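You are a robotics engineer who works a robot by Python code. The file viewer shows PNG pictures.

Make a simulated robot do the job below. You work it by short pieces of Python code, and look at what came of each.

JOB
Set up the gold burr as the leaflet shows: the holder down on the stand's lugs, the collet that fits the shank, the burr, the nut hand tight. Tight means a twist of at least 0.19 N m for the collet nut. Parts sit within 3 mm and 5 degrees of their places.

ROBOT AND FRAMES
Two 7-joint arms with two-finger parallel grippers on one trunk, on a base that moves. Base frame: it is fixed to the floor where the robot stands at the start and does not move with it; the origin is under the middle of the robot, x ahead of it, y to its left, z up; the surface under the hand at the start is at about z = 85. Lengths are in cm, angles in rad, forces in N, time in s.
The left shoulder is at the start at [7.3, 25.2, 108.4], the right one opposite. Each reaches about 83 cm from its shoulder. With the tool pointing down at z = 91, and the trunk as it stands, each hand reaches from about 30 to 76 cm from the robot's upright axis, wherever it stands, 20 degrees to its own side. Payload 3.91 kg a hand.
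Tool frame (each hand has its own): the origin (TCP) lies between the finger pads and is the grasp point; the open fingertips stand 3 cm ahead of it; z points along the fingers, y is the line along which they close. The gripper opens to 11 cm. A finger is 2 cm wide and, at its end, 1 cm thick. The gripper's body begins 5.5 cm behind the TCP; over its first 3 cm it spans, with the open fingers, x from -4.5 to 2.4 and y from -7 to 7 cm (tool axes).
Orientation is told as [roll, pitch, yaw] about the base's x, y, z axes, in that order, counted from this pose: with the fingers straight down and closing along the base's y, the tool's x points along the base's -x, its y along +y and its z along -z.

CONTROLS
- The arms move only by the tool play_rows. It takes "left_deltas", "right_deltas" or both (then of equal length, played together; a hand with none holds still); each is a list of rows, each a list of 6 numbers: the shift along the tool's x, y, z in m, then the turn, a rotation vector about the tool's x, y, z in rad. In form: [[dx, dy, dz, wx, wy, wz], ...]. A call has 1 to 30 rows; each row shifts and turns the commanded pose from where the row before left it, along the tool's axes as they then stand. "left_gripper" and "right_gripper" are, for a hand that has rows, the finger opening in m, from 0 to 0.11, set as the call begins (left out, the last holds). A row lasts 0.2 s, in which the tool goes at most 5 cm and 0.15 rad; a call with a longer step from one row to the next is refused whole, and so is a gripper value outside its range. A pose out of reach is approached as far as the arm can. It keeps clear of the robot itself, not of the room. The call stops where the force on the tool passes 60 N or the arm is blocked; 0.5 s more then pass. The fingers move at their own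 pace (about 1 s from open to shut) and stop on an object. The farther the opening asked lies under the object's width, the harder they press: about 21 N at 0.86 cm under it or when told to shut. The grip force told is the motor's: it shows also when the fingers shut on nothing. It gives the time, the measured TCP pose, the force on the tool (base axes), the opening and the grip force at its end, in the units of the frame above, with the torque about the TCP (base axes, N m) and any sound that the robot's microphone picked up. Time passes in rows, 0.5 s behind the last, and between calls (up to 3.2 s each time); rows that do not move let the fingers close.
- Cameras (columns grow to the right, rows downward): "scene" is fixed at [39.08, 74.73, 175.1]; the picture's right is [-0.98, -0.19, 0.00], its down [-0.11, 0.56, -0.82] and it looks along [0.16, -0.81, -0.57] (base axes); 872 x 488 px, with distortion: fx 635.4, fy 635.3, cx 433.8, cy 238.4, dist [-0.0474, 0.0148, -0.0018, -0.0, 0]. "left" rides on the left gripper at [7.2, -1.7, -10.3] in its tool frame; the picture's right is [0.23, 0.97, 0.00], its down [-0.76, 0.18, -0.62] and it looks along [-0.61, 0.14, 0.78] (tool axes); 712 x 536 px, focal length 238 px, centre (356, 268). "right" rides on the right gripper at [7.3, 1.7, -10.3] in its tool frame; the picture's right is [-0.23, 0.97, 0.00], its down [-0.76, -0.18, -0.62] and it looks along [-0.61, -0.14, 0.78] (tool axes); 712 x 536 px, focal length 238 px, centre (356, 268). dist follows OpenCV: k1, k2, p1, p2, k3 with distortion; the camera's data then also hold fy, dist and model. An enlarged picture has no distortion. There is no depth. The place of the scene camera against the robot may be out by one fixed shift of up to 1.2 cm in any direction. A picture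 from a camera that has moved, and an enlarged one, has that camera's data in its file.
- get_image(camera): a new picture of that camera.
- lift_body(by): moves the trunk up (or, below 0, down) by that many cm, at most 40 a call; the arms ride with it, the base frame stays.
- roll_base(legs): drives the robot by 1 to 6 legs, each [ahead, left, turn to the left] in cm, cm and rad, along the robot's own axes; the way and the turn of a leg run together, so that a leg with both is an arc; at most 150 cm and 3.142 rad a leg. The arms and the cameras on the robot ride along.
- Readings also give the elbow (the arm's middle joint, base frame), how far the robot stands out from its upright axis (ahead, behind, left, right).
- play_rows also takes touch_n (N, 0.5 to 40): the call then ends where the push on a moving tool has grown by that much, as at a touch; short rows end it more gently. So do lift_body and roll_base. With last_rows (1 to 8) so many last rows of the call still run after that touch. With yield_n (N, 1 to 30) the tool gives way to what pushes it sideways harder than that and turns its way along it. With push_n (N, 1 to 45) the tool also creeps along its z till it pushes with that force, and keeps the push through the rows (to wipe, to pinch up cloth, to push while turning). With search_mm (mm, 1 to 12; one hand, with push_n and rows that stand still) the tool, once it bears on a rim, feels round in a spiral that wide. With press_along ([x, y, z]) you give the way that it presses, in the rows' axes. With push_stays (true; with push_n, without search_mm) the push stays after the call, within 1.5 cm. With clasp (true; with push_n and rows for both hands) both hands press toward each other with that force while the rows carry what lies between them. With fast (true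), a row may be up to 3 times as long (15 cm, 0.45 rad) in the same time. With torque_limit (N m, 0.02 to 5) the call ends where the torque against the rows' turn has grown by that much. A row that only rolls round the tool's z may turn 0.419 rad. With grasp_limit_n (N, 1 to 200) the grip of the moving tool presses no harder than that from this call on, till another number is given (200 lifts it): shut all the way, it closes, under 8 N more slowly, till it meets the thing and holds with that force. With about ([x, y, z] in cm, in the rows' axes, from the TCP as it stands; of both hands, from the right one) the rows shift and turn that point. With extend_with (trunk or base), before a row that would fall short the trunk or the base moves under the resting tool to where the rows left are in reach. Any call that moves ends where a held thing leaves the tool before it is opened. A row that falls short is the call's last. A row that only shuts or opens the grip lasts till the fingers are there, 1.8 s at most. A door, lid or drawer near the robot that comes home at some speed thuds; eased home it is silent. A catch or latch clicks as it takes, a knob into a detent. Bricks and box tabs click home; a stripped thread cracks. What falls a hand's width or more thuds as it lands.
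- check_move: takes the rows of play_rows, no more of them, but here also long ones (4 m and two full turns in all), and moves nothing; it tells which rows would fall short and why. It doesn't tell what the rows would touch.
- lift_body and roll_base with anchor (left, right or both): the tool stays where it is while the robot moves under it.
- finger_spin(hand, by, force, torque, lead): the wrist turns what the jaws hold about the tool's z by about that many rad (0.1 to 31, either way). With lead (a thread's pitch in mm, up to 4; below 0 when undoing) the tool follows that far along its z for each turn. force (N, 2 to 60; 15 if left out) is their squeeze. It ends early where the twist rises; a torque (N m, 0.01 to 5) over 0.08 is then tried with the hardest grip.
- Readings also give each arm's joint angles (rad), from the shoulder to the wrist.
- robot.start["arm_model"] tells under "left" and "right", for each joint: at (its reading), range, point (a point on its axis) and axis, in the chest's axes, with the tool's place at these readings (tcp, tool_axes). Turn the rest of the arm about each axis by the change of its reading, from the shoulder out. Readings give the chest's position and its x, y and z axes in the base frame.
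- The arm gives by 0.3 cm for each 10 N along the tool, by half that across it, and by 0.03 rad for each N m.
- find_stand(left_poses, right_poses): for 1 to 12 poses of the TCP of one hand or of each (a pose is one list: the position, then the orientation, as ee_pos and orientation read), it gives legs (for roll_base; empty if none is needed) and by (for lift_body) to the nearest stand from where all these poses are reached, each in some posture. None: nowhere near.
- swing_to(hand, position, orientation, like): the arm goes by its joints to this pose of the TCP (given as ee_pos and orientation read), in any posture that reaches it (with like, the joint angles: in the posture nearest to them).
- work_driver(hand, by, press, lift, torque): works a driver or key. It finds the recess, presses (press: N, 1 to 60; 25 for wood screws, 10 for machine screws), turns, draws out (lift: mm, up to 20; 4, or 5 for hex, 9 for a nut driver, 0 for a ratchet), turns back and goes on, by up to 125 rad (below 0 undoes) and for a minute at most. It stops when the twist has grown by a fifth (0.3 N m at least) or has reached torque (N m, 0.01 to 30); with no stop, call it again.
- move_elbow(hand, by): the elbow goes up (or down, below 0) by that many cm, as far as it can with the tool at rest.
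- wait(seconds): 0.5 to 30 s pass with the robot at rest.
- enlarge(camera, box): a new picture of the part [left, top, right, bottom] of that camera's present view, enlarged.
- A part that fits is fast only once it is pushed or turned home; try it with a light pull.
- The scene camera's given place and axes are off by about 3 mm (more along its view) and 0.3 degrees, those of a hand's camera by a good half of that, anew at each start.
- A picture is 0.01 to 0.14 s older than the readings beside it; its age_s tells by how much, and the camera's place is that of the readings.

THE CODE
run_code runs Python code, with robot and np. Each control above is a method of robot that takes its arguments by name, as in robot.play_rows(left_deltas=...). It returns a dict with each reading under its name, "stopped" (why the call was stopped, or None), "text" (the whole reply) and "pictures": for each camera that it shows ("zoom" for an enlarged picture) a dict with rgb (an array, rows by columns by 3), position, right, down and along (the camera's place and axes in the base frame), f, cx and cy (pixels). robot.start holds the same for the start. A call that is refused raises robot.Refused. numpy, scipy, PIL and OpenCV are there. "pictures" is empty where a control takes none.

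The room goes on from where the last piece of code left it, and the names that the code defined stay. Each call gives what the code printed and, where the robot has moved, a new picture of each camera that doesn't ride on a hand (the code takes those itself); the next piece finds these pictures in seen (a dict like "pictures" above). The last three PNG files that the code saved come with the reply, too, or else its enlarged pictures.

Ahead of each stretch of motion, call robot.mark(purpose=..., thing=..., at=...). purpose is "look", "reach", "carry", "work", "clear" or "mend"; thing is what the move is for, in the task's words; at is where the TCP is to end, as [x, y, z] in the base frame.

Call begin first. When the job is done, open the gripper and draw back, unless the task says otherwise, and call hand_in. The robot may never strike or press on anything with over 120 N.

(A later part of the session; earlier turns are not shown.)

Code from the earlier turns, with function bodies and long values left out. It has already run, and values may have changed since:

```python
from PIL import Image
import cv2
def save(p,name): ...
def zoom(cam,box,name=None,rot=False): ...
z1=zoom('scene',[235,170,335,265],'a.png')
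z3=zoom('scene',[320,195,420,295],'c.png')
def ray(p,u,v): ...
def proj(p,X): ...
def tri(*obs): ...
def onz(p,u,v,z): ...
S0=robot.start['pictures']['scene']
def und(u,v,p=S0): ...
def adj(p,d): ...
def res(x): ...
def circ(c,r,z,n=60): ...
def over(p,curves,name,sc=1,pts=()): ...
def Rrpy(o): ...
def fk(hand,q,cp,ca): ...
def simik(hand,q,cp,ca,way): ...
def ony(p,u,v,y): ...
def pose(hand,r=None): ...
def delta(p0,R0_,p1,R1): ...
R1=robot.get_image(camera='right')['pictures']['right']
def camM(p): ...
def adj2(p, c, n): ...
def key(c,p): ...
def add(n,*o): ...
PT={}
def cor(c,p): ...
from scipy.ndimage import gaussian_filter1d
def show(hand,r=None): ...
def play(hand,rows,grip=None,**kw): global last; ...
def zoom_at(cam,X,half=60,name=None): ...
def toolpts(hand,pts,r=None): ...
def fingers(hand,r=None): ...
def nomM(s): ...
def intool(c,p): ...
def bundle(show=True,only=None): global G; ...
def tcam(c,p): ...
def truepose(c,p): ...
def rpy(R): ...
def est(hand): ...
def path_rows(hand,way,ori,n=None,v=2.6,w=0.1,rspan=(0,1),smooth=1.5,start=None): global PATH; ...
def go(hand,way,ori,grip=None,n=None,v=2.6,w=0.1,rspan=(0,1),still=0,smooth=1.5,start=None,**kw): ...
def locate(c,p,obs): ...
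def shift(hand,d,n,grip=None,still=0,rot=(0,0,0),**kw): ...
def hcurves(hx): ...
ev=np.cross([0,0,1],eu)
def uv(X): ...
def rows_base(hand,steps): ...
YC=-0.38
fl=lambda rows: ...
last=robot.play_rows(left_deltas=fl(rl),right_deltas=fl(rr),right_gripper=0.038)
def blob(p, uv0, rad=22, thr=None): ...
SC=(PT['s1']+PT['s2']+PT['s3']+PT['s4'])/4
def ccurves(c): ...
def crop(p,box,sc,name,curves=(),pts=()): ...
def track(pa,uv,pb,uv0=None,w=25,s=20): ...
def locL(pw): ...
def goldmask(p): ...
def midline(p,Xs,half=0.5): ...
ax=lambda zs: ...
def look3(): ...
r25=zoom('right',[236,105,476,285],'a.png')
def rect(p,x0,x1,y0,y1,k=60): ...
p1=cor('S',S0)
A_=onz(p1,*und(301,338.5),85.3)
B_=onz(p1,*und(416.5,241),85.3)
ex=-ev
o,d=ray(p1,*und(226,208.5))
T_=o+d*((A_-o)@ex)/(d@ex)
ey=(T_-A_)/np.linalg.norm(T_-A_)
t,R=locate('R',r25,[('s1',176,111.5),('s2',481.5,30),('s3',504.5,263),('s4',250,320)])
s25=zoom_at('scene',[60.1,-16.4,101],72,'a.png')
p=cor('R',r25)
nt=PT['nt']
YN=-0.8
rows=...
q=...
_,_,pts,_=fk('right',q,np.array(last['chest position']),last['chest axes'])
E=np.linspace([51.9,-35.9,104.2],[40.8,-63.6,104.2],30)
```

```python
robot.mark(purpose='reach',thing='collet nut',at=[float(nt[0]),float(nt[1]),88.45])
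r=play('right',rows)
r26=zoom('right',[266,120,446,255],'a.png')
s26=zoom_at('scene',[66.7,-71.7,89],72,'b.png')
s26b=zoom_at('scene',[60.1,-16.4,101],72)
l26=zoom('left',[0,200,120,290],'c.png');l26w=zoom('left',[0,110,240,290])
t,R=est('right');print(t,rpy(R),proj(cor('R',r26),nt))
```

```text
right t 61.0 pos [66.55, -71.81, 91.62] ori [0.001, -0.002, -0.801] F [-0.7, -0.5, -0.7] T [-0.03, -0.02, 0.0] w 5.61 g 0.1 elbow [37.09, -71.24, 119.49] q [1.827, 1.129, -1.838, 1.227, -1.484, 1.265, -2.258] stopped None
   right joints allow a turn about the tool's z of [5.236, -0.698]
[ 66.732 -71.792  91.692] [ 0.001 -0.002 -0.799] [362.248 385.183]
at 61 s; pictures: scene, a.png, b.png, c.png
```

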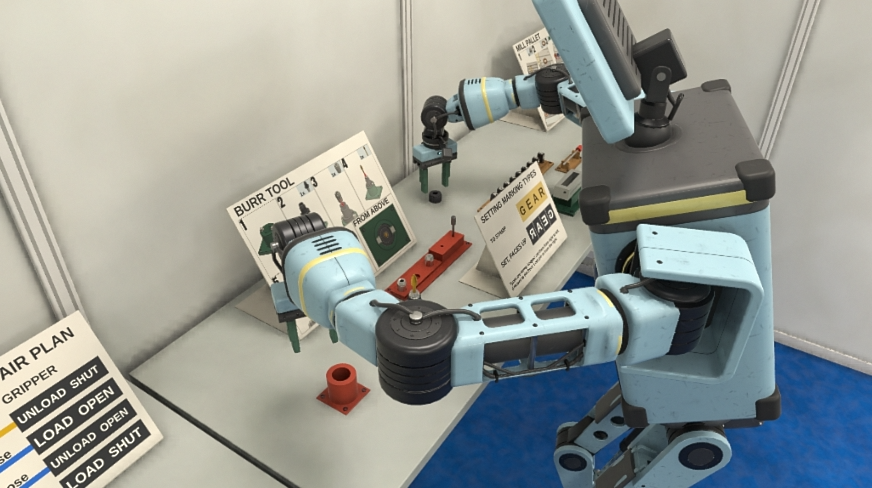

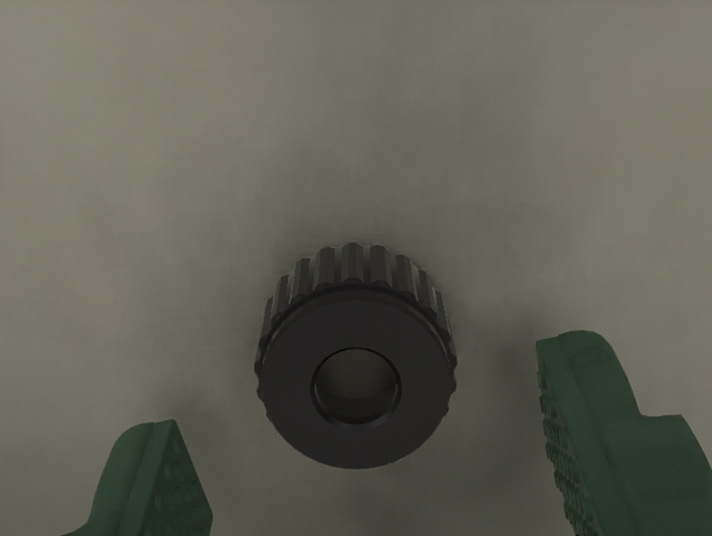

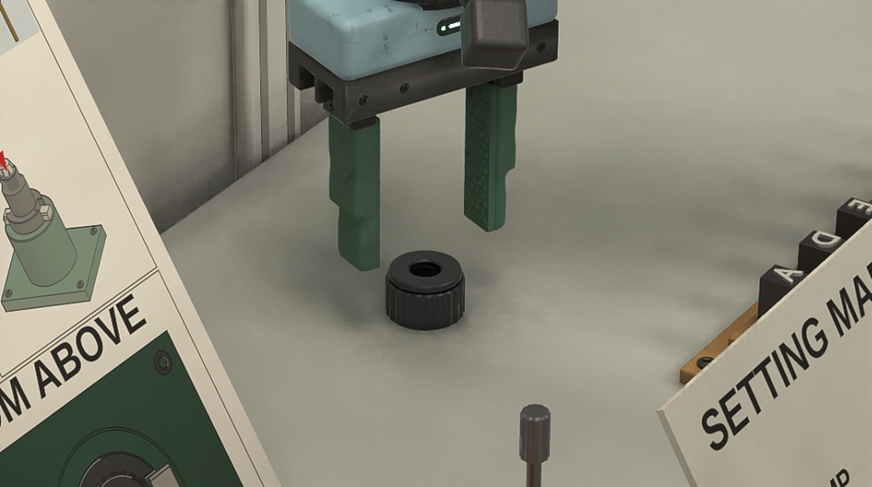

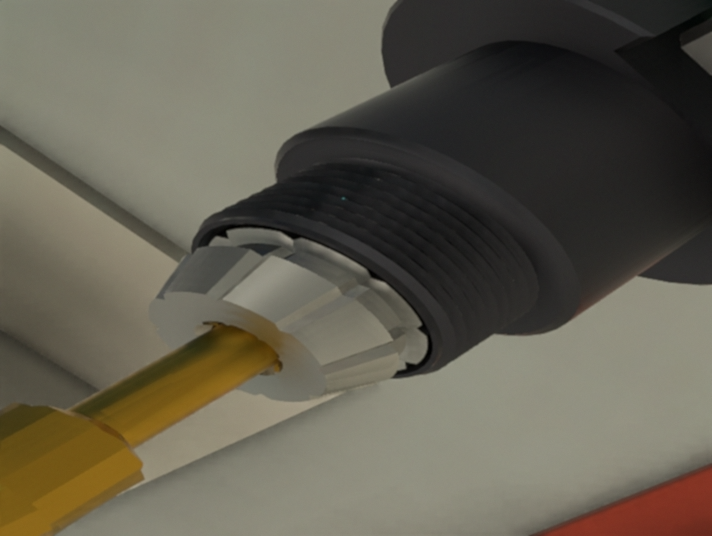

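```python
add('nt',('R',r26,356,388),('S',s26,424.5,268))
bundle(False,['nt','H']);t,R=truepose('R',r26);nt=PT['nt'];d=R.T@(nt-t);print(t,rpy(R),d)
p=cor('R',r26);print('hole',np.linalg.norm(onz(p,315,386,nt[2]-0.06)-onz(p,398,386,nt[2]-0.06)),'outer',np.linalg.norm(onz(p,255,370,nt[2]-0.5)-onz(p,457,370,nt[2]-0.5)))
locL(l26w);pl=cor('L',l26);H=PT['H'];zz=np.arange(97.0,95.6,-0.005);prof=0
for a in np.radians(np.linspace(40,70,16)):
    X=np.c_[np.full_like(zz,H[0]+1.24*np.cos(a)),np.full_like(zz,H[1]+1.24*np.sin(a)),zz];q=proj(pl,X).astype(np.float32)
    prof=prof+cv2.remap(l26['rgb'].mean(2).astype(np.float32),q[None,:,0],q[None,:,1],cv2.INTER_LINEAR)[0]
pr_=prof-gaussian_filter1d(prof,15);ps_=np.arange(0.08,0.3,0.002);sp=[abs((pr_*np.exp(2j*np.pi*zz/x)).sum()) for x in ps_];print('pitch',ps_[np.argmax(sp)])
over(p,[circ(nt,0.76,nt[2]),circ(nt,1.6,nt[2]),circ(nt,1.75,85.17)],'c.png',1.5)
robot.mark(purpose='reach',thing='collet nut',at=[float(nt[0]),float(nt[1]),88.5])
r=go('right',[[nt[0],nt[1],88.55]],[0,0,YN],n=4,start=(t,R),grip=0.048)
r27=zoom('right',[266,150,446,285],'a.png')
s27=zoom_at('scene',[66.7,-71.7,89],72,'b.png')
t,R=est('right');print(t,rpy(R),proj(cor('R',r27),nt),proj(tcam('R',r27),[0,0,t[2]-nt[2]]))
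```

```text
cost 62.72027355619609 dof 232 G [ 2.283 -6.426  2.535  4.621  0.951  2.935  0.092]
L [-0.146 -0.129  0.226] [-1.633 -0.96  -1.725] sd [0.017 0.047 0.076]
R [-0.142 -0.013 -0.223] [-2.775  1.213  0.39 ] sd [0.016 0.047 0.078]
S [ 0.054  0.421 -0.541] [-0.129  3.359 -5.517] sd [0.19  0.196 0.203]
lA [ 59.15  -18.715  92.493] [0.033 0.031 0.095] 3.8
nt [ 66.67  -71.791  87.19 ] [0.049 0.082 0.128] 0.6
H [ 60.112 -16.391  97.043] [0.032 0.038 0.092] 0.4
[ 66.772 -71.764  91.69 ] [ 0.001 -0.002 -0.799] [ 0.06  -0.096  4.499]
hole 1.4491721774861752 outer 3.598055030151705
located [ 73.622   1.151 101.209] [ 0.002 -0.002 -0.991] res [ 0.1 -0.3  0.   0.3 -0.1  0.4  0.1  0. ]
pitch 0.14800000000000008
right t 62.2 pos [66.53, -71.97, 88.52] ori [0.001, -0.002, -0.801] F [0.3, 0.3, -0.6] T [-0.02, -0.02, 0.0] w 4.81 g 0.0 elbow [37.65, -70.75, 118.12] q [1.761, 1.107, -1.84, 1.189, -1.477, 1.201, -2.272] stopped None
   right joints allow a turn about the tool's z of [5.236, -0.698]
[ 66.792 -71.916  88.64 ] [ 0.001 -0.003 -0.801] [360.906 355.716] [363.686 365.631]
at 62 s; pictures: scene, c.png, a.png, b.png
```

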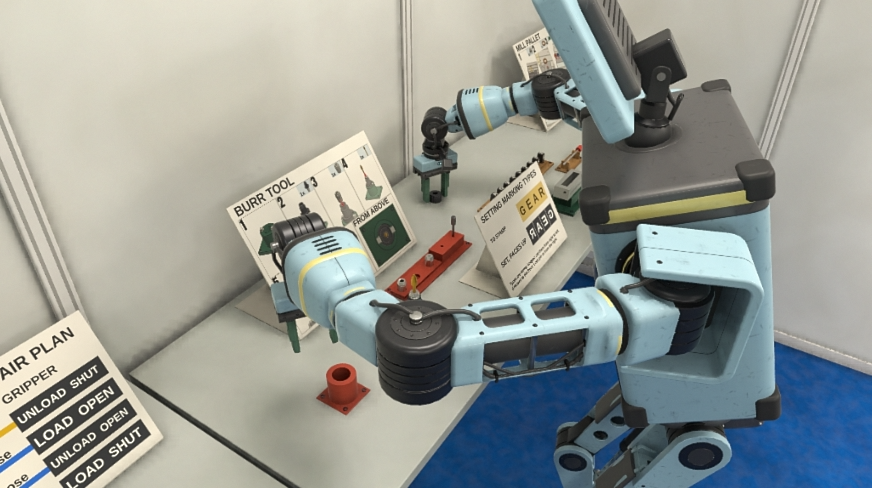

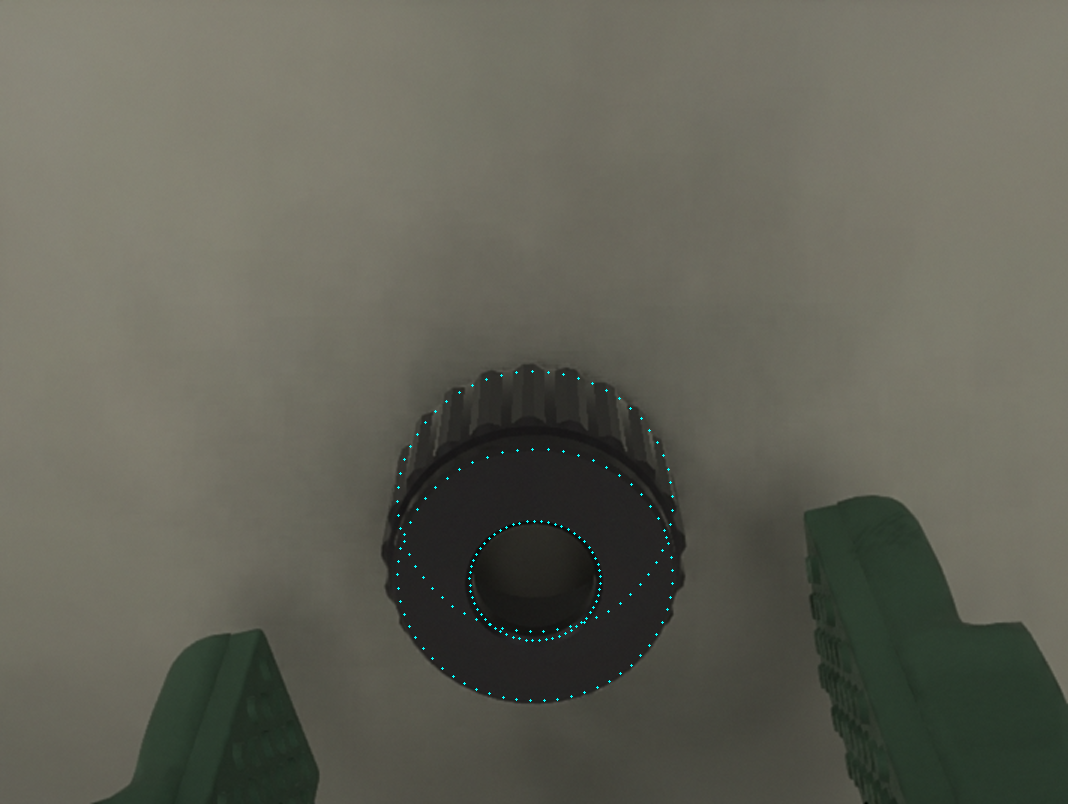

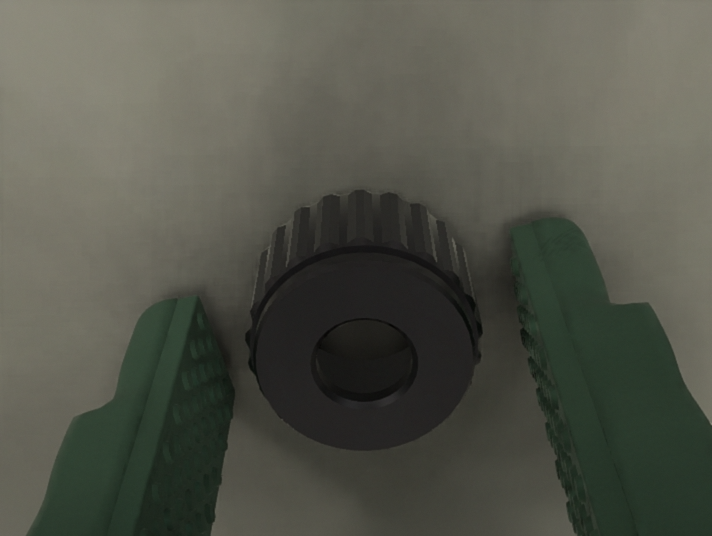

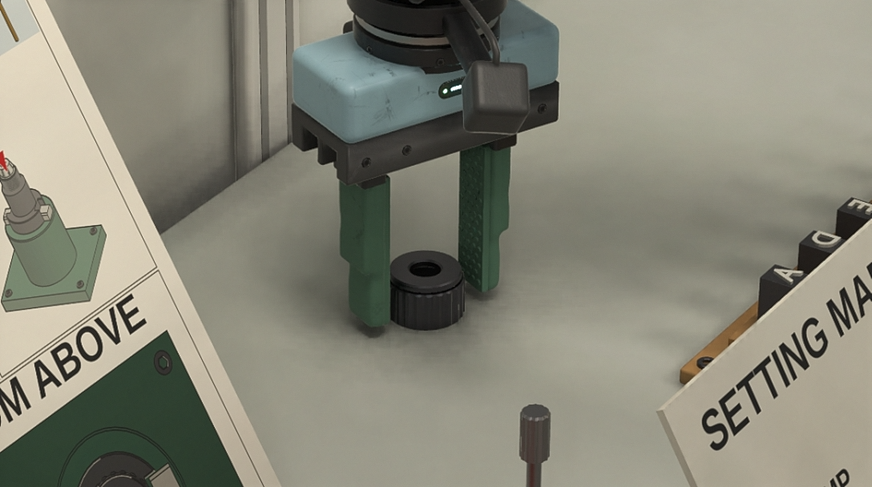

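```python
r=play('right',[[0]*6]*2,grip=0.0)
r28=zoom('right',[266,150,446,285])
if 3.2<r['right_width']<3.8:
    t,R=est('right');H=PT['H']
    rows=path_rows('right',[[t[0],t[1],95],[t[0]-1.8,t[1]+13,104.5],[H[0]+0.5,H[1]-5,107.8],[H[0],H[1],107.6],[H[0],H[1],106.3]],[0,0,YC],n=24,smooth=1.2,rspan=(0.35,0.9),start=(t,R));print(PATH[-8:])
    print(robot.check_move(right_deltas=fl(rows))['text'])
    robot.mark(purpose='carry',thing='collet nut',at=[float(H[0]),float(H[1]),100.3])
    r=play('right',rows)
    r29,l29,s29,r29c,t,R=look3()
    r29n=zoom('right',[266,150,446,285],'b.png')
    print(track(r28,(364,363),r29n,w=90,s=10),track(r27,(364,363),r28,w=80,s=10))
```

```text
right t 62.9 pos [66.54, -71.96, 88.53] ori [-0.004, 0.001, -0.8] F [0.2, -0.1, 0.5] T [-0.03, 0.03, 0.01] w 3.5 g 20.9 elbow [37.92, -70.8, 117.99] q [1.761, 1.101, -1.84, 1.182, -1.477, 1.21, -2.274] stopped None
   left_mean force [-0.27, 0.2, -0.36]
   right_mean force [-0.13, 0.02, 0.16]
   right joints allow a turn about the tool's z of [5.236, -0.698]
[[ 61.632 -30.459 107.005]
 [ 61.282 -27.342 107.278]
 [ 60.958 -24.467 107.53 ]
 [ 60.67  -21.873 107.723]
 [ 60.433 -19.597 107.722]
 [ 60.249 -17.765 107.568]
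 [ 60.148 -16.754 107.023]
 [ 60.112 -16.391 106.3  ]]
every row is in reach
right t 68.1 pos [59.93, -16.24, 106.23] ori [0.002, 0.0, -0.377] F [-1.2, 0.3, -0.5] T [-0.05, -0.02, 0.0] w 3.5 g 21.1 elbow [53.19, -46.19, 127.51] q [2.086, 0.202, -1.686, 1.67, -1.379, 1.477, -1.319] stopped None
   right joints allow a turn about the tool's z of [4.887, -1.571]
located [ 73.621   1.176 101.244] [ 0.002 -0.002 -0.991] res [ 0.  -0.3  0.4  0.3  0.1  0.7 -0.1 -0.1]
located [ 59.936 -16.12  106.388] [ 0.003 -0.001 -0.378] res [-0.1  0.3 -0.1  0.3 -0.1 -0.4  0.3 -0.7]
(np.float64(363.961442746222), np.float64(363.3528239130974)) (np.float64(363.0096931271255), np.float64(363.80018270015717))
at 68 s; pictures: scene, a.png, c.png, b.png
```

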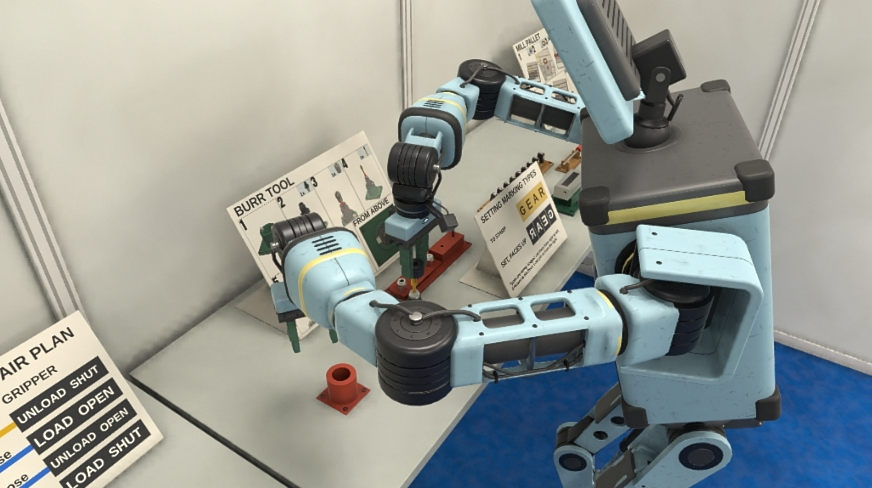

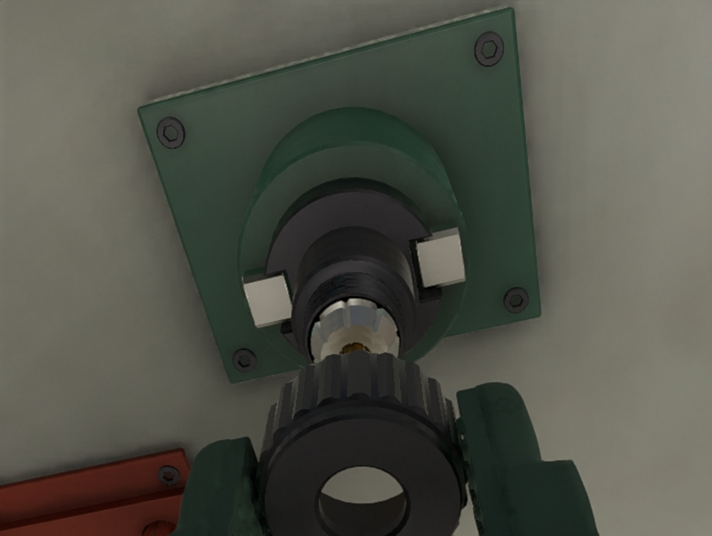

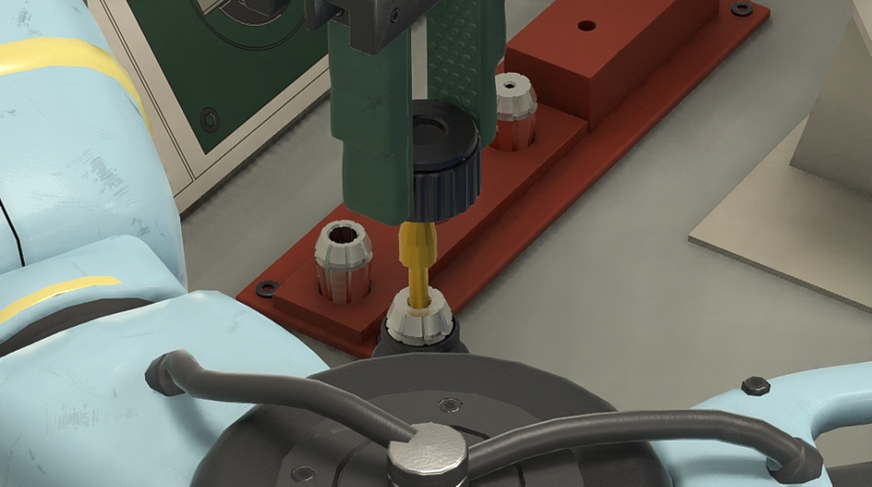

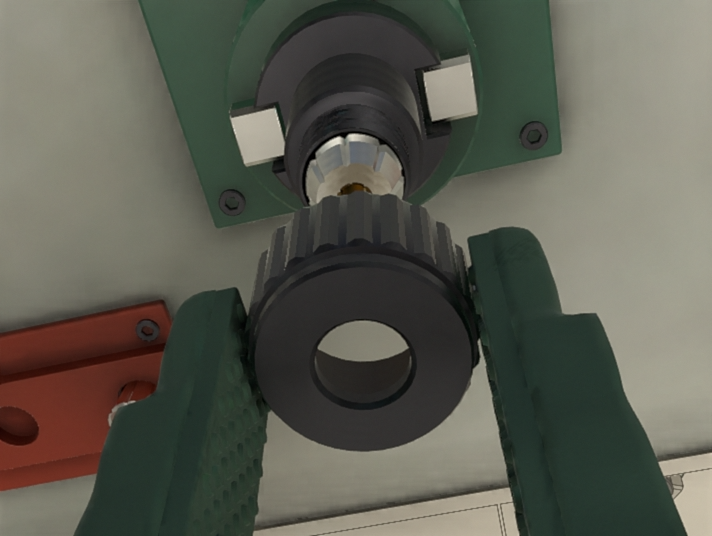

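```python
tc=tcam('R',r29n);tc26=tcam('R',r26)
w26=np.linalg.norm(onz(tc26,310,388,4.5)-onz(tc26,402,388,4.5));o26=np.linalg.norm(onz(tc26,255,370,5.0)-onz(tc26,457,370,5.0))
for z in(1.3,1.45,1.6): print(z,onz(tc,363.5,364.5,z),np.linalg.norm(onz(tc,310,364,z)-onz(tc,417,364,z)),w26,np.linalg.norm(onz(tc,247,340,z+.5)-onz(tc,482,340,z+.5)),o26)
ntt=onz(tc,363.5,364.5,1.45)
def ncurves(c): return [circ(c,0.79,c[2]),circ(c,1.62,c[2]),circ(c,1.8,c[2]+2.05)]
over(tc,ncurves(ntt),'a.png',1.5)
cs=[c@R.T+t for c in ncurves(ntt)]+[circ(H,0.6,99.6,20),circ(H,1.25,H[2])]
crop(cor('S',s29),(330,80,510,360),4,'b.png',cs)
print('tip',tri((cor('R',r25),361,466),(cor('S',s25),417,196)))
over(cor('L',l29),[circ(H,0.6,99.65,30),circ(H,0.78,98.03),circ(H,1.05,H[2])],'c.png',1.5)
```

```text
1.3 [0.11 0.02 1.3 ] 1.5717824276915682 1.60099968769516 3.543811507402729 3.5925060890693006
1.45 [0.02 0.   1.45] 1.591257364476281 1.60099968769516 3.5827642959033743 3.5925060890693006
1.6 [-0.07 -0.02  1.6 ] 1.613009609394811 1.60099968769516 3.636000550054964 3.5925060890693006
tip (array([ 60.11, -16.36, 102.24]), [0.03, 0.03])
at 68 s; pictures: a.png, b.png, c.png
```

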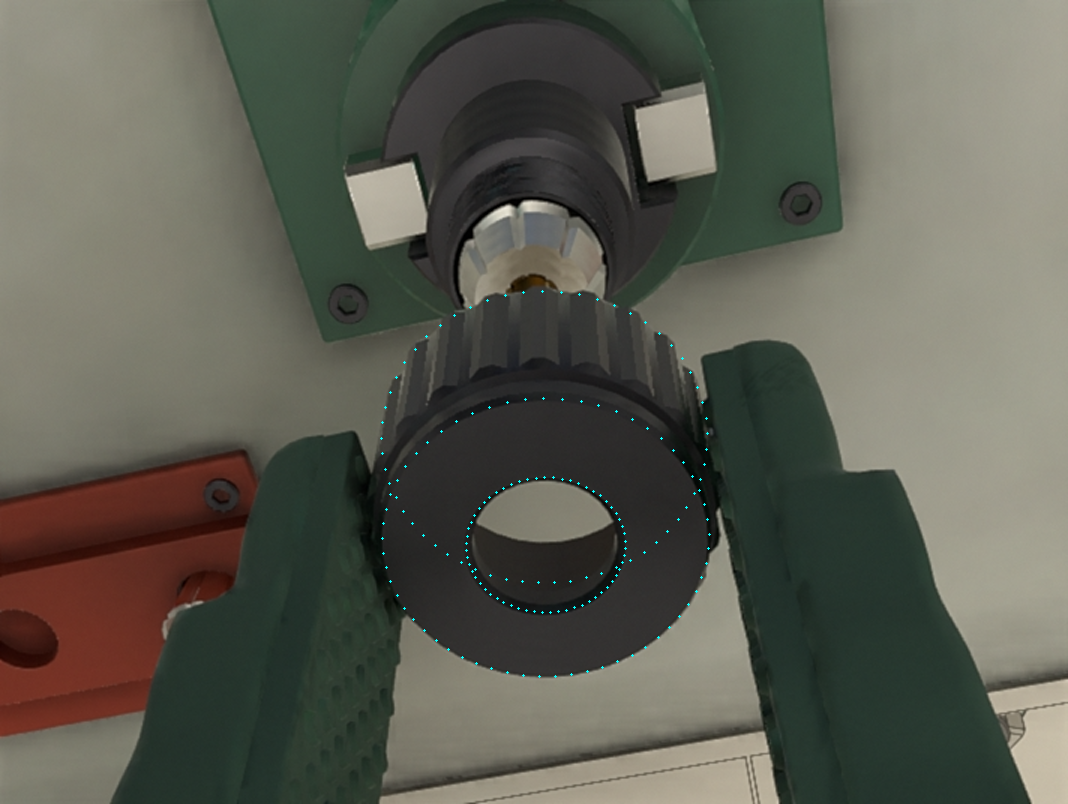

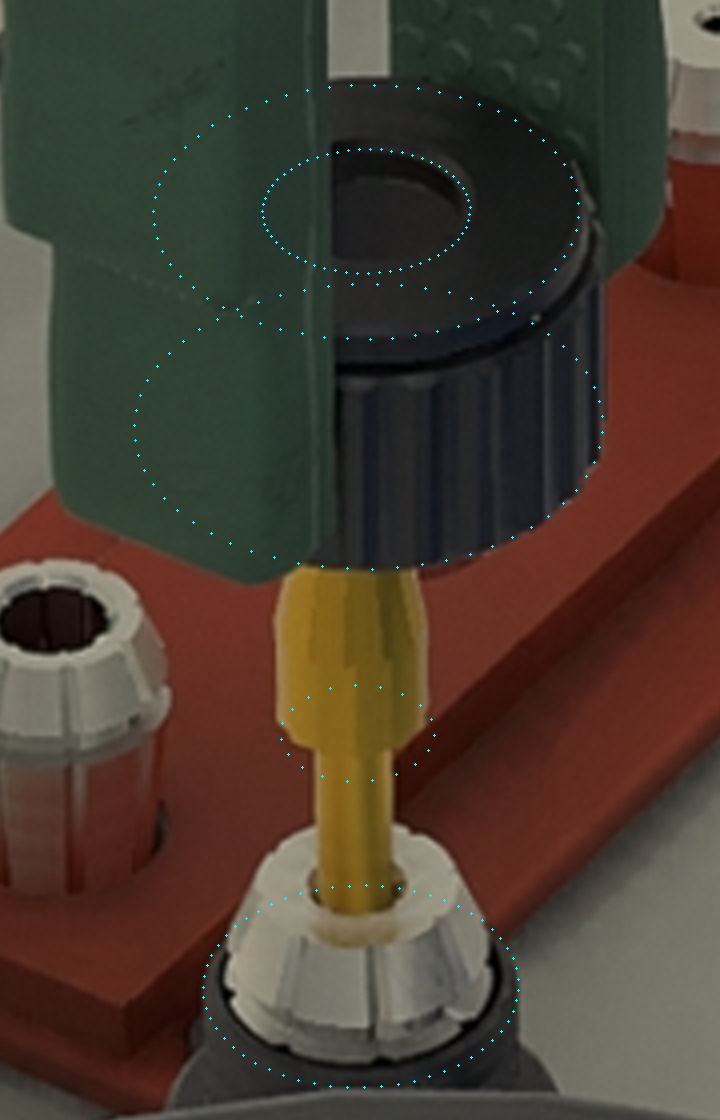

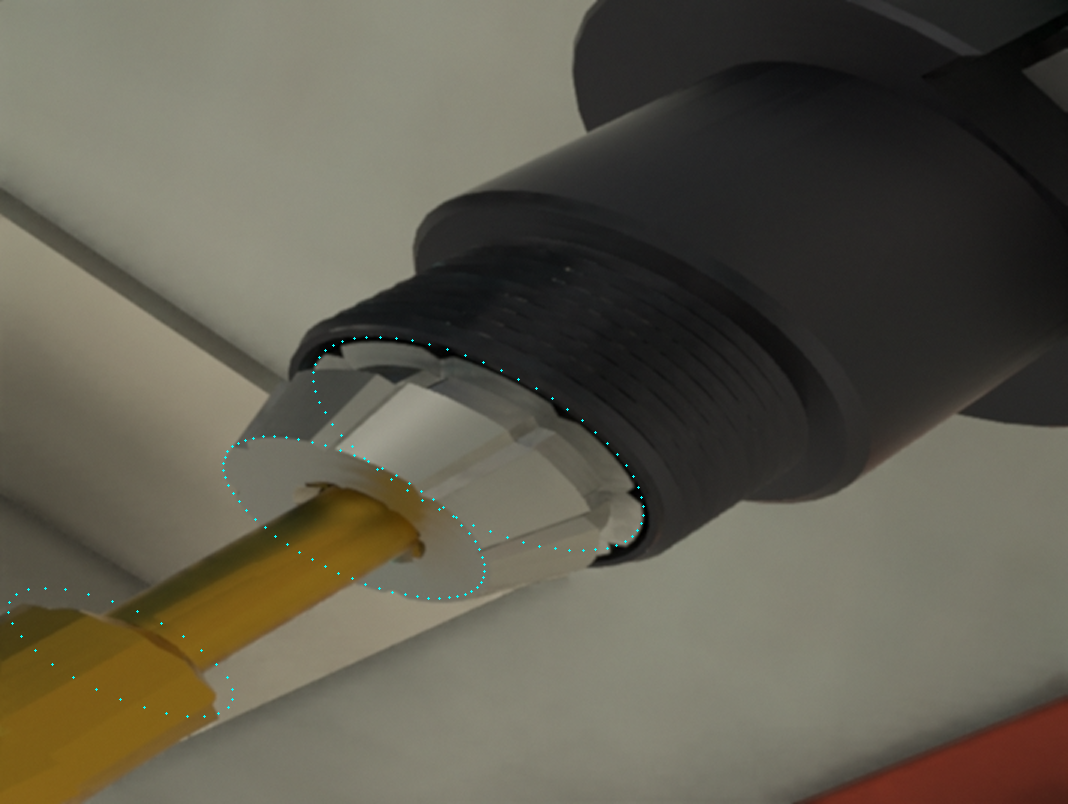

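```python
steps=[[0.05,-0.065,-0.45,-0.0007,0,0]]*3+[[0,0,-0.45]]*3
r=play('right',rows_base('right',steps),touch_n=2.5)
r30,l30,s30,r30c,t,R=look3();print(H-(t+R@[0,0,2.5]))
r30n=zoom('right',[266,150,446,285],'a.png')
```

```text
right t 69.7 pos [60.08, -16.43, 103.47] ori [0.002, 0.0, -0.377] F [-0.3, -0.1, -0.4] T [-0.03, 0.01, -0.03] w 3.5 g 21.0 elbow [53.24, -46.49, 125.96] q [2.042, 0.204, -1.717, 1.674, -1.426, 1.44, -1.319] stopped None
   right joints allow a turn about the tool's z of [4.712, -1.571]
located [ 73.613   1.173 101.211] [ 0.002 -0.002 -0.991] res [ 0.3 -0.4  0.2  0.4  0.4  0.7 -0.5 -0.1]
located [ 60.164 -16.296 103.466] [ 0.002 -0.001 -0.377] res [-0.4  0.3  0.4 -0.1  0.4  0.1 -0.1 -0.2]
[-0.055 -0.1   -3.923]
at 70 s; pictures: scene, b.png, c.png, a.png
```

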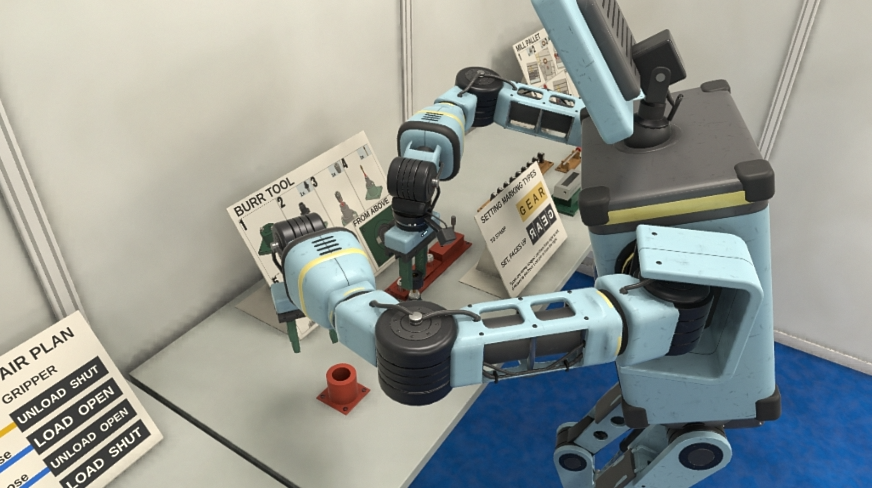

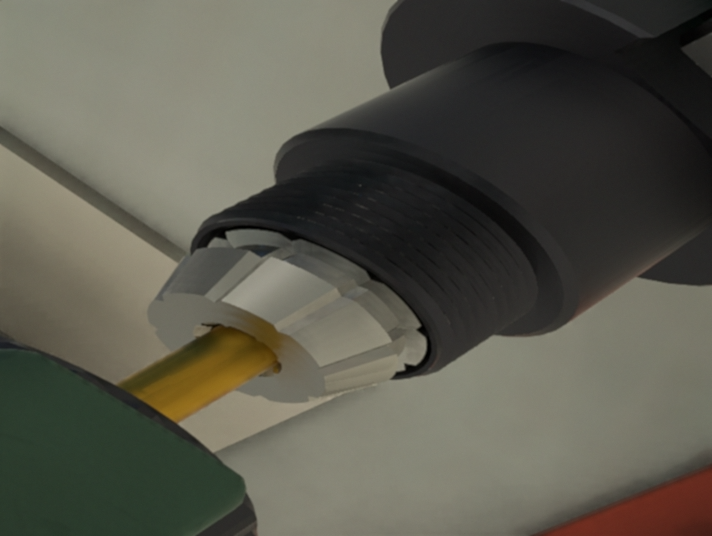

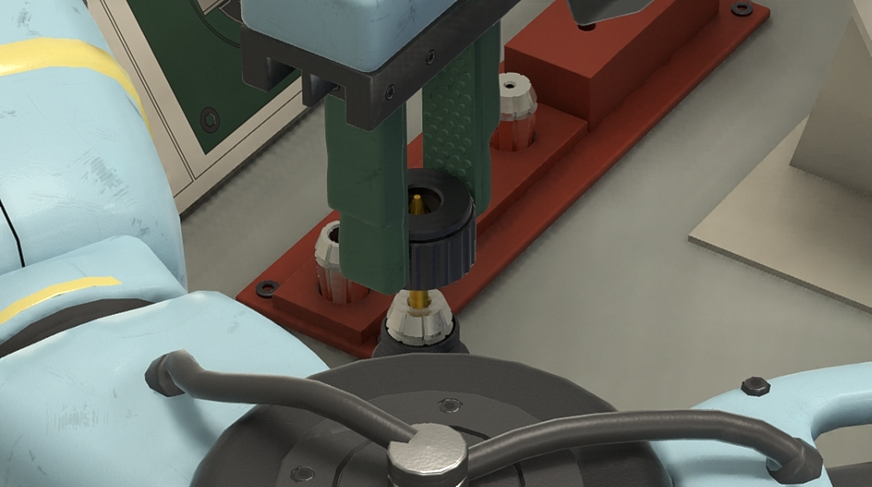

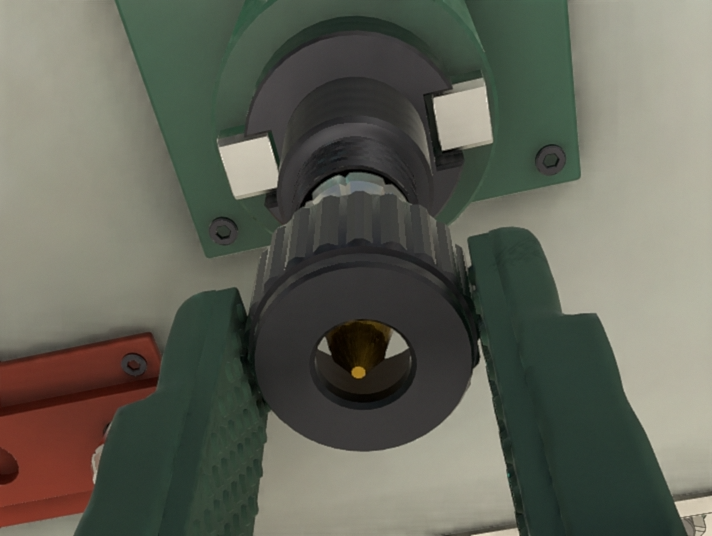

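```python
steps=[[-0.022,-0.045,-0.4]]*2+[[0,0,-0.42]]*4+[[0,0,-0.15]]*9
r=play('right',rows_base('right',steps),touch_n=3)
r31,l31,s31,r31c,t,R=look3();print(H-(t+R@[0,0,3.53]))
r31n=zoom('right',[266,150,446,285],'a.png');print(track(r29n,(364,280),r31n,w=25,s=12))
```

```text
right t 73.0 pos [60.04, -16.63, 100.34] ori [0.002, -0.003, -0.378] F [2.1, 0.7, -0.3] T [-0.03, -0.1, 0.01] w 3.5 g 20.7 elbow [53.45, -46.29, 124.07] q [1.993, 0.204, -1.752, 1.682, -1.484, 1.4, -1.309] stopped stopped in row 14 (right hand): the force on the tool changed by as much as was asked; the commanded pose now lies on the row's line, as far along as the tool got
   right joints allow a turn about the tool's z of [4.363, -1.571]
   stopped in row 14 (right hand) the force on the tool changed by as much as was asked; the commanded pose now lies on the row's line, as far along as the tool got
located [ 73.641   1.181 101.198] [ 0.001 -0.001 -0.991] res [-0.  -0.9  0.1  0.2  0.2  0.7  0.2  0.5]
located [ 60.14  -16.465 100.365] [ 0.002 -0.003 -0.376] res [-0.4 -0.   0.3  0.2  0.2  0.1 -0.  -0.6]
[-0.042  0.071  0.208]
Traceback (most recent call last):
  File "code57", line 4, in <module>
    r31n=zoom('right',[266,150,446,285],'a.png');print(track(r29n,(364,280),r31n,w=25,s=12))
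                                                       ~~~~~^^^^^^^^^^^^^^^^^^^^^^^^^^^^^^^
  File "code46", line 9, in track
    return uv0[0]+i-s+f(*M[j,i-1:i+2]),uv0[1]+j-s+f(*M[j-1:j+2,i])
                      ~^^^^^^^^^^^^^^^
TypeError: track.<locals>.<lambda>() missing 3 required positional arguments: 'a', 'b', and 'c'
at 73 s; pictures: scene, b.png, c.png, a.png
```

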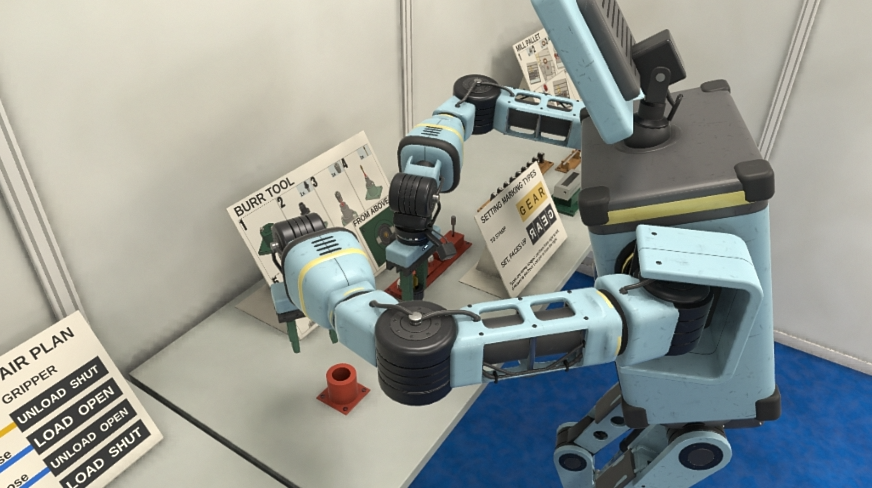

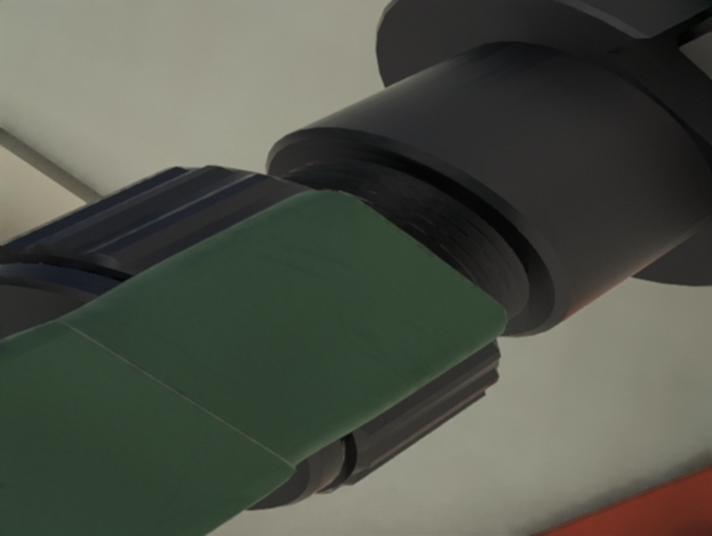

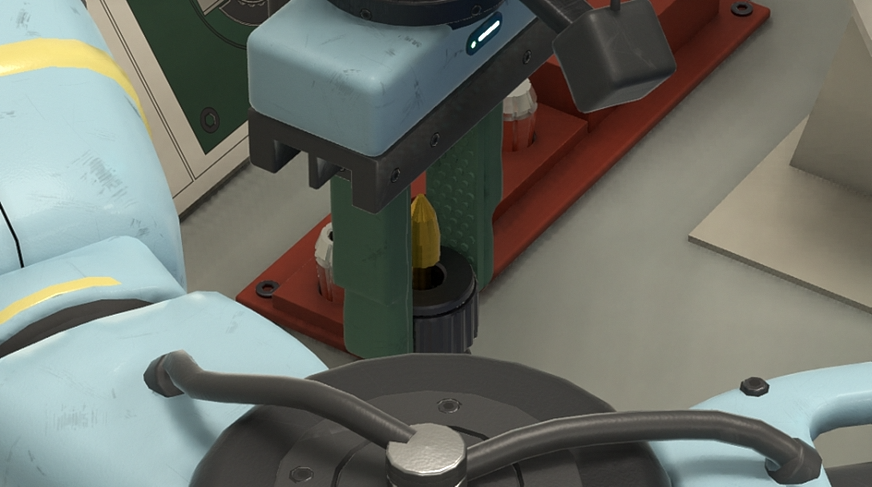

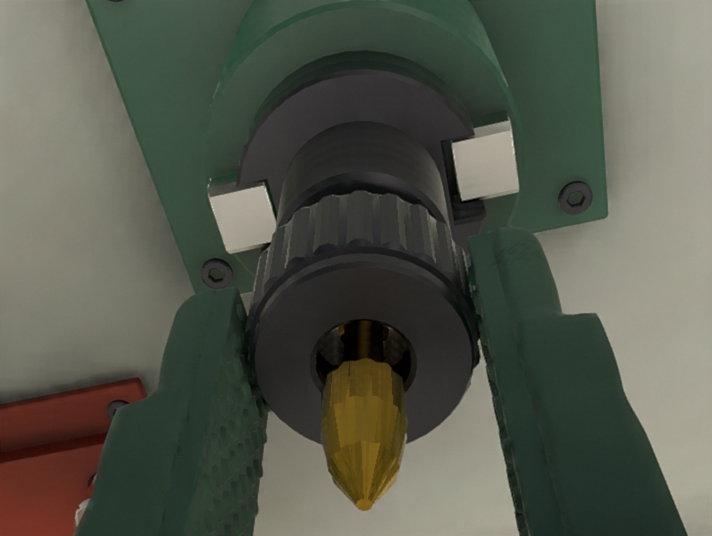

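```python
print(last['text'][-700:])
print('tip',tri((cor('R',r31n),363,505),(cor('S',s31),421,196)))
hc=[circ(H,1.6,H[2]-1.45),circ(H,2.49,H[2]-4.0),circ(H,2.49,H[2]-5.2),circ(SC,3.35,91.55)]
nc=[c@R.T+t for c in ncurves(ntt)]
over(cor('L',l30),hc,'a.png',1.5);over(cor('L',l31),hc+nc,'b.png',1.5);over(cor('R',r31n),hc+nc,'c.png',1.5)
```

```text
ct_force: [2.1, 0.7, -0.3]
right_wrist_torque: [-0.03, -0.1, 0.01]
right_width: 3.5
right_gripper_force: 20.7
right_joint angles: [1.993, 0.204, -1.752, 1.682, -1.484, 1.4, -1.309]
right_elbow: [53.45, -46.29, 124.07]
right joints allow a turn about the tool's z of: [4.363, -1.571]
trunk travel left (down, up): [-46.6, 4.8]
robot x, y, heading: [16.57, -16.9, -0.005]
stands out: [62.8, 28.0, 46.4, 35.0]
chest position: [18.74, -17.04, 121.76]
chest axes: [[0.9519, -0.0038, -0.3065], [0.004, 1.0, -0.0001], [0.3065, -0.0012, 0.9519]]
stopped in row 14 (right hand): the force on the tool changed by as much as was asked; the commanded pose now lies on the row's line, as far along as the tool got
tip (array([ 60.02, -16.43, 102.23]), [0.01, 0.01])
at 73 s; pictures: a.png, b.png, c.png
```

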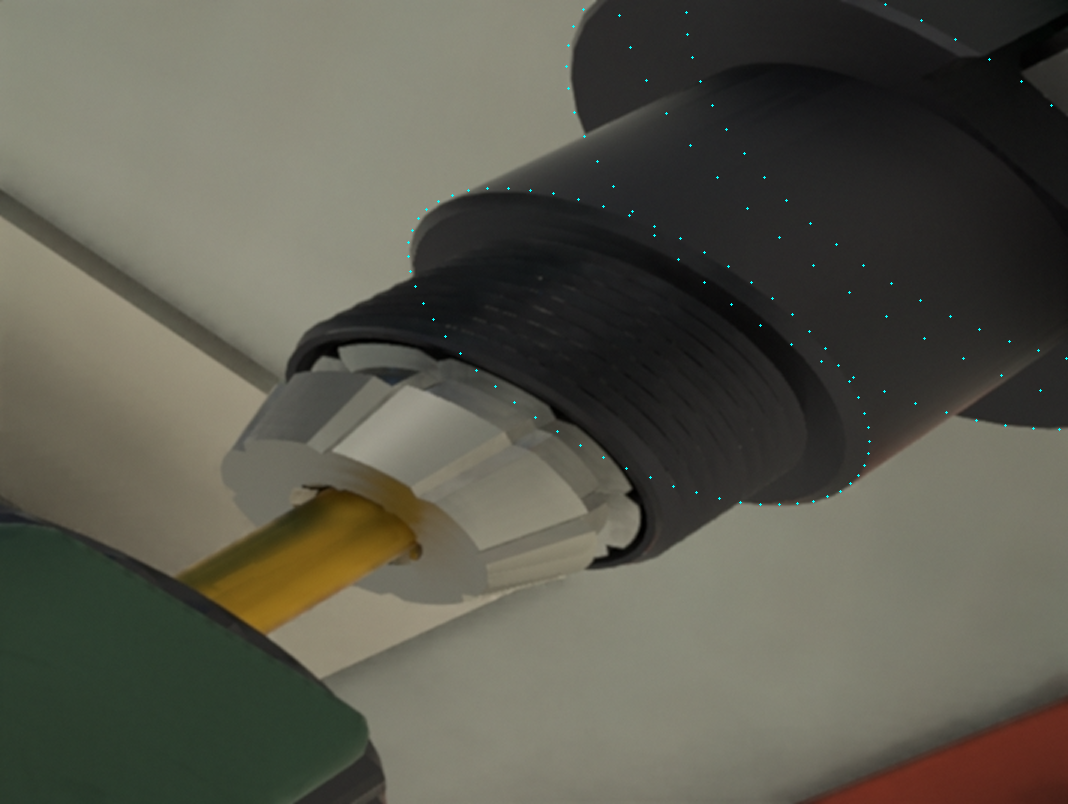

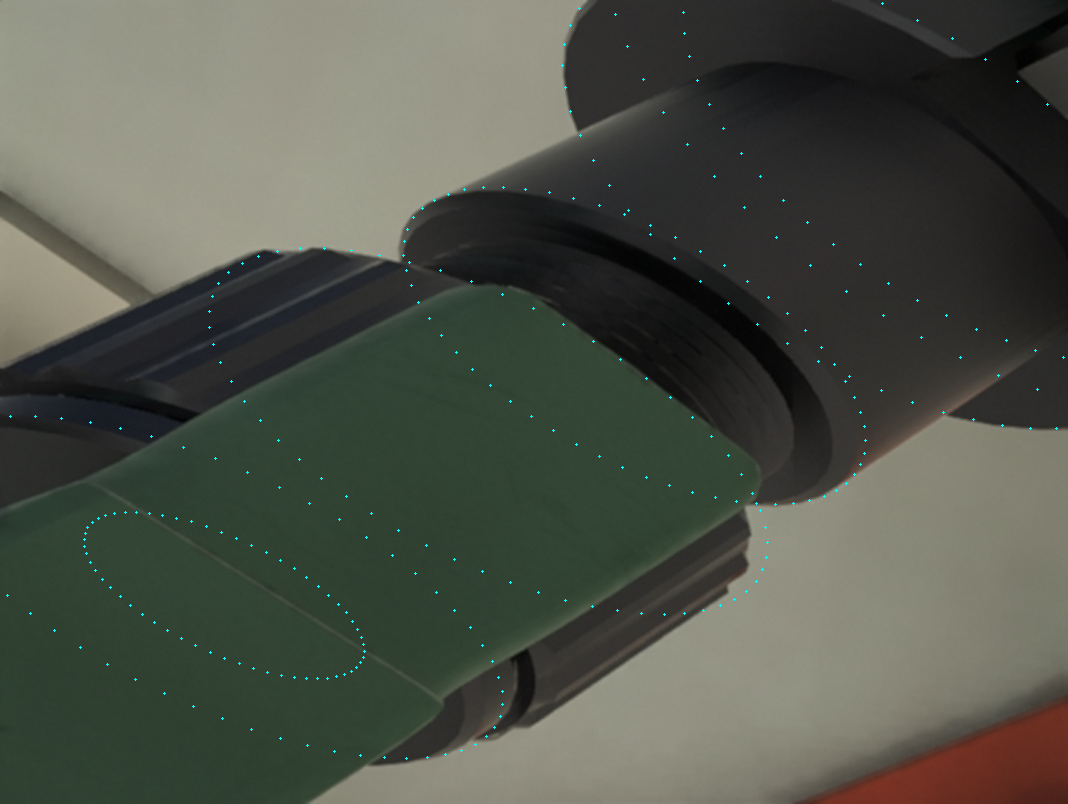

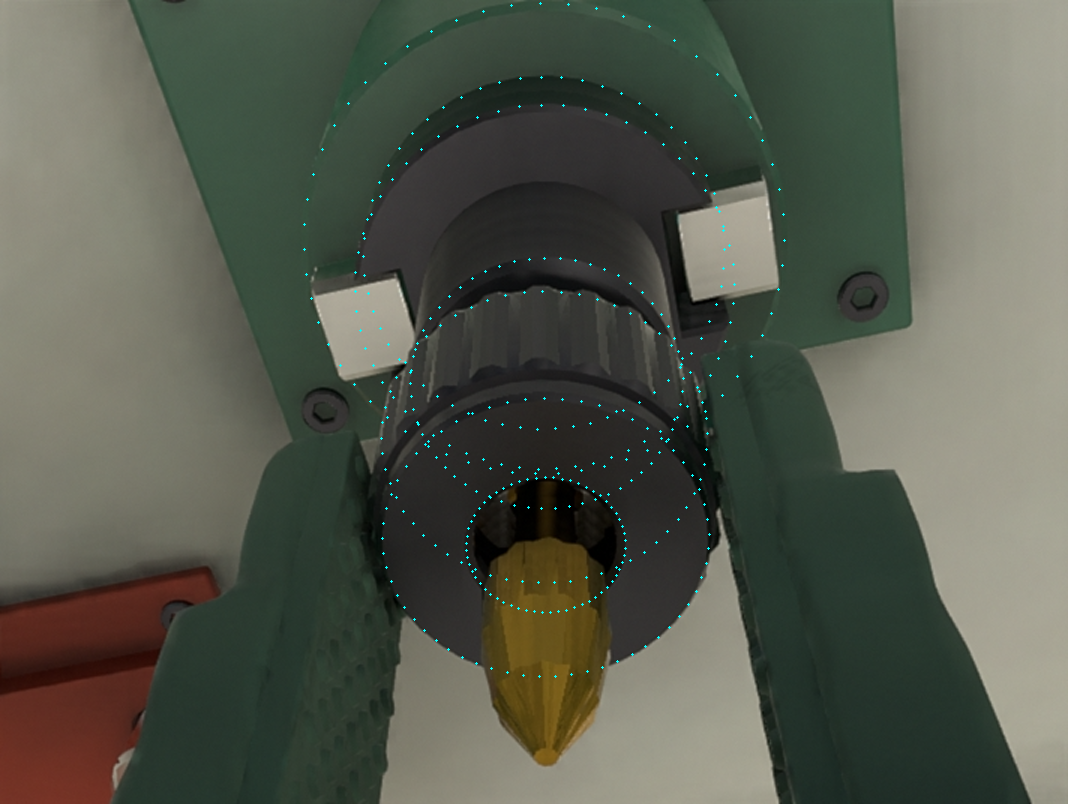

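```python
print(robot.check_move(right_deltas=[[0,0,0,0,0,0.4]]*7)['text'])
robot.mark(purpose='work',thing='collet nut',at=[60.12,-16.4,99.8])
r=shift('right',[0.04,0.06,-0.12],1,still=2)
last=robot.finger_spin(hand='right',by=7.5,force=15,torque=0.3,lead=1.5);print(last['text'])
r32,l32,s32,r32c,t,R=look3()
r32n=zoom('right',[266,150,446,285],'a.png')
```

```text
every row is in reach
right t 73.6 pos [60.03, -16.63, 100.34] ori [0.004, -0.003, -0.378] F [2.9, 1.1, 1.5] T [-0.02, -0.06, -0.01] w 3.5 g 21.2 elbow [53.3, -46.34, 124.23] q [1.993, 0.204, -1.752, 1.682, -1.484, 1.4, -1.309] stopped None
   left_mean force [-0.02, -0.28, 0.34]
   right_mean force [2.59, 0.15, 0.08]
   right joints allow a turn about the tool's z of [4.363, -1.571]
time: 91.5
left_ee_pos: [73.59, 1.11, 101.15]
left_orientation: [0.0, -0.003, -0.992]
left_contact_force: [0.1, 0.3, -0.6]
left_mean force: [0.08, -0.09, -0.11]
left_wrist_torque: [0.02, -0.03, 0.02]
left_width: 5.46
left_gripper_force: 0.1
left_joint angles: [1.881, 0.532, -1.599, 1.375, 1.574, -1.539, -0.145]
left_elbow: [51.06, 22.29, 120.85]
right_ee_pos: [60.03, -16.58, 100.25]
right_orientation: [-0.002, -0.007, -1.606]
right_contact_force: [-1.1, -0.2, -0.1]
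right_mean force: [-0.42, -0.39, -0.08]
right_wrist_torque: [0.0, 0.02, 0.0]
right_width: 5.46
right_gripper_force: 0.0
right_joint angles: [1.899, 0.211, -1.648, 1.672, -1.56, 1.503, -0.079]
right_elbow: [53.63, -46.43, 121.57]
trunk travel left (down, up): [-46.6, 4.8]
robot x, y, heading: [16.57, -16.9, -0.005]
stands out: [62.8, 28.0, 46.4, 34.8]
chest position: [18.72, -17.05, 121.76]
chest axes: [[0.9519, -0.0038, -0.3063], [0.004, 1.0, 0.0], [0.3063, -0.0012, 0.9519]]
fingers rolled: 7.505
strokes: 4
located [ 73.615   1.177 101.231] [ 0.002 -0.002 -0.991] res [ 0.3 -0.4  0.2  0.3  0.3  0.9 -0.4 -0.2]
located [ 60.152 -16.485 100.19 ] [-0.002 -0.006 -1.606] res [-0.2  0.4 -0.4 -0.1 -0.2  0.1]
at 92 s; pictures: scene, b.png, c.png, a.png
```

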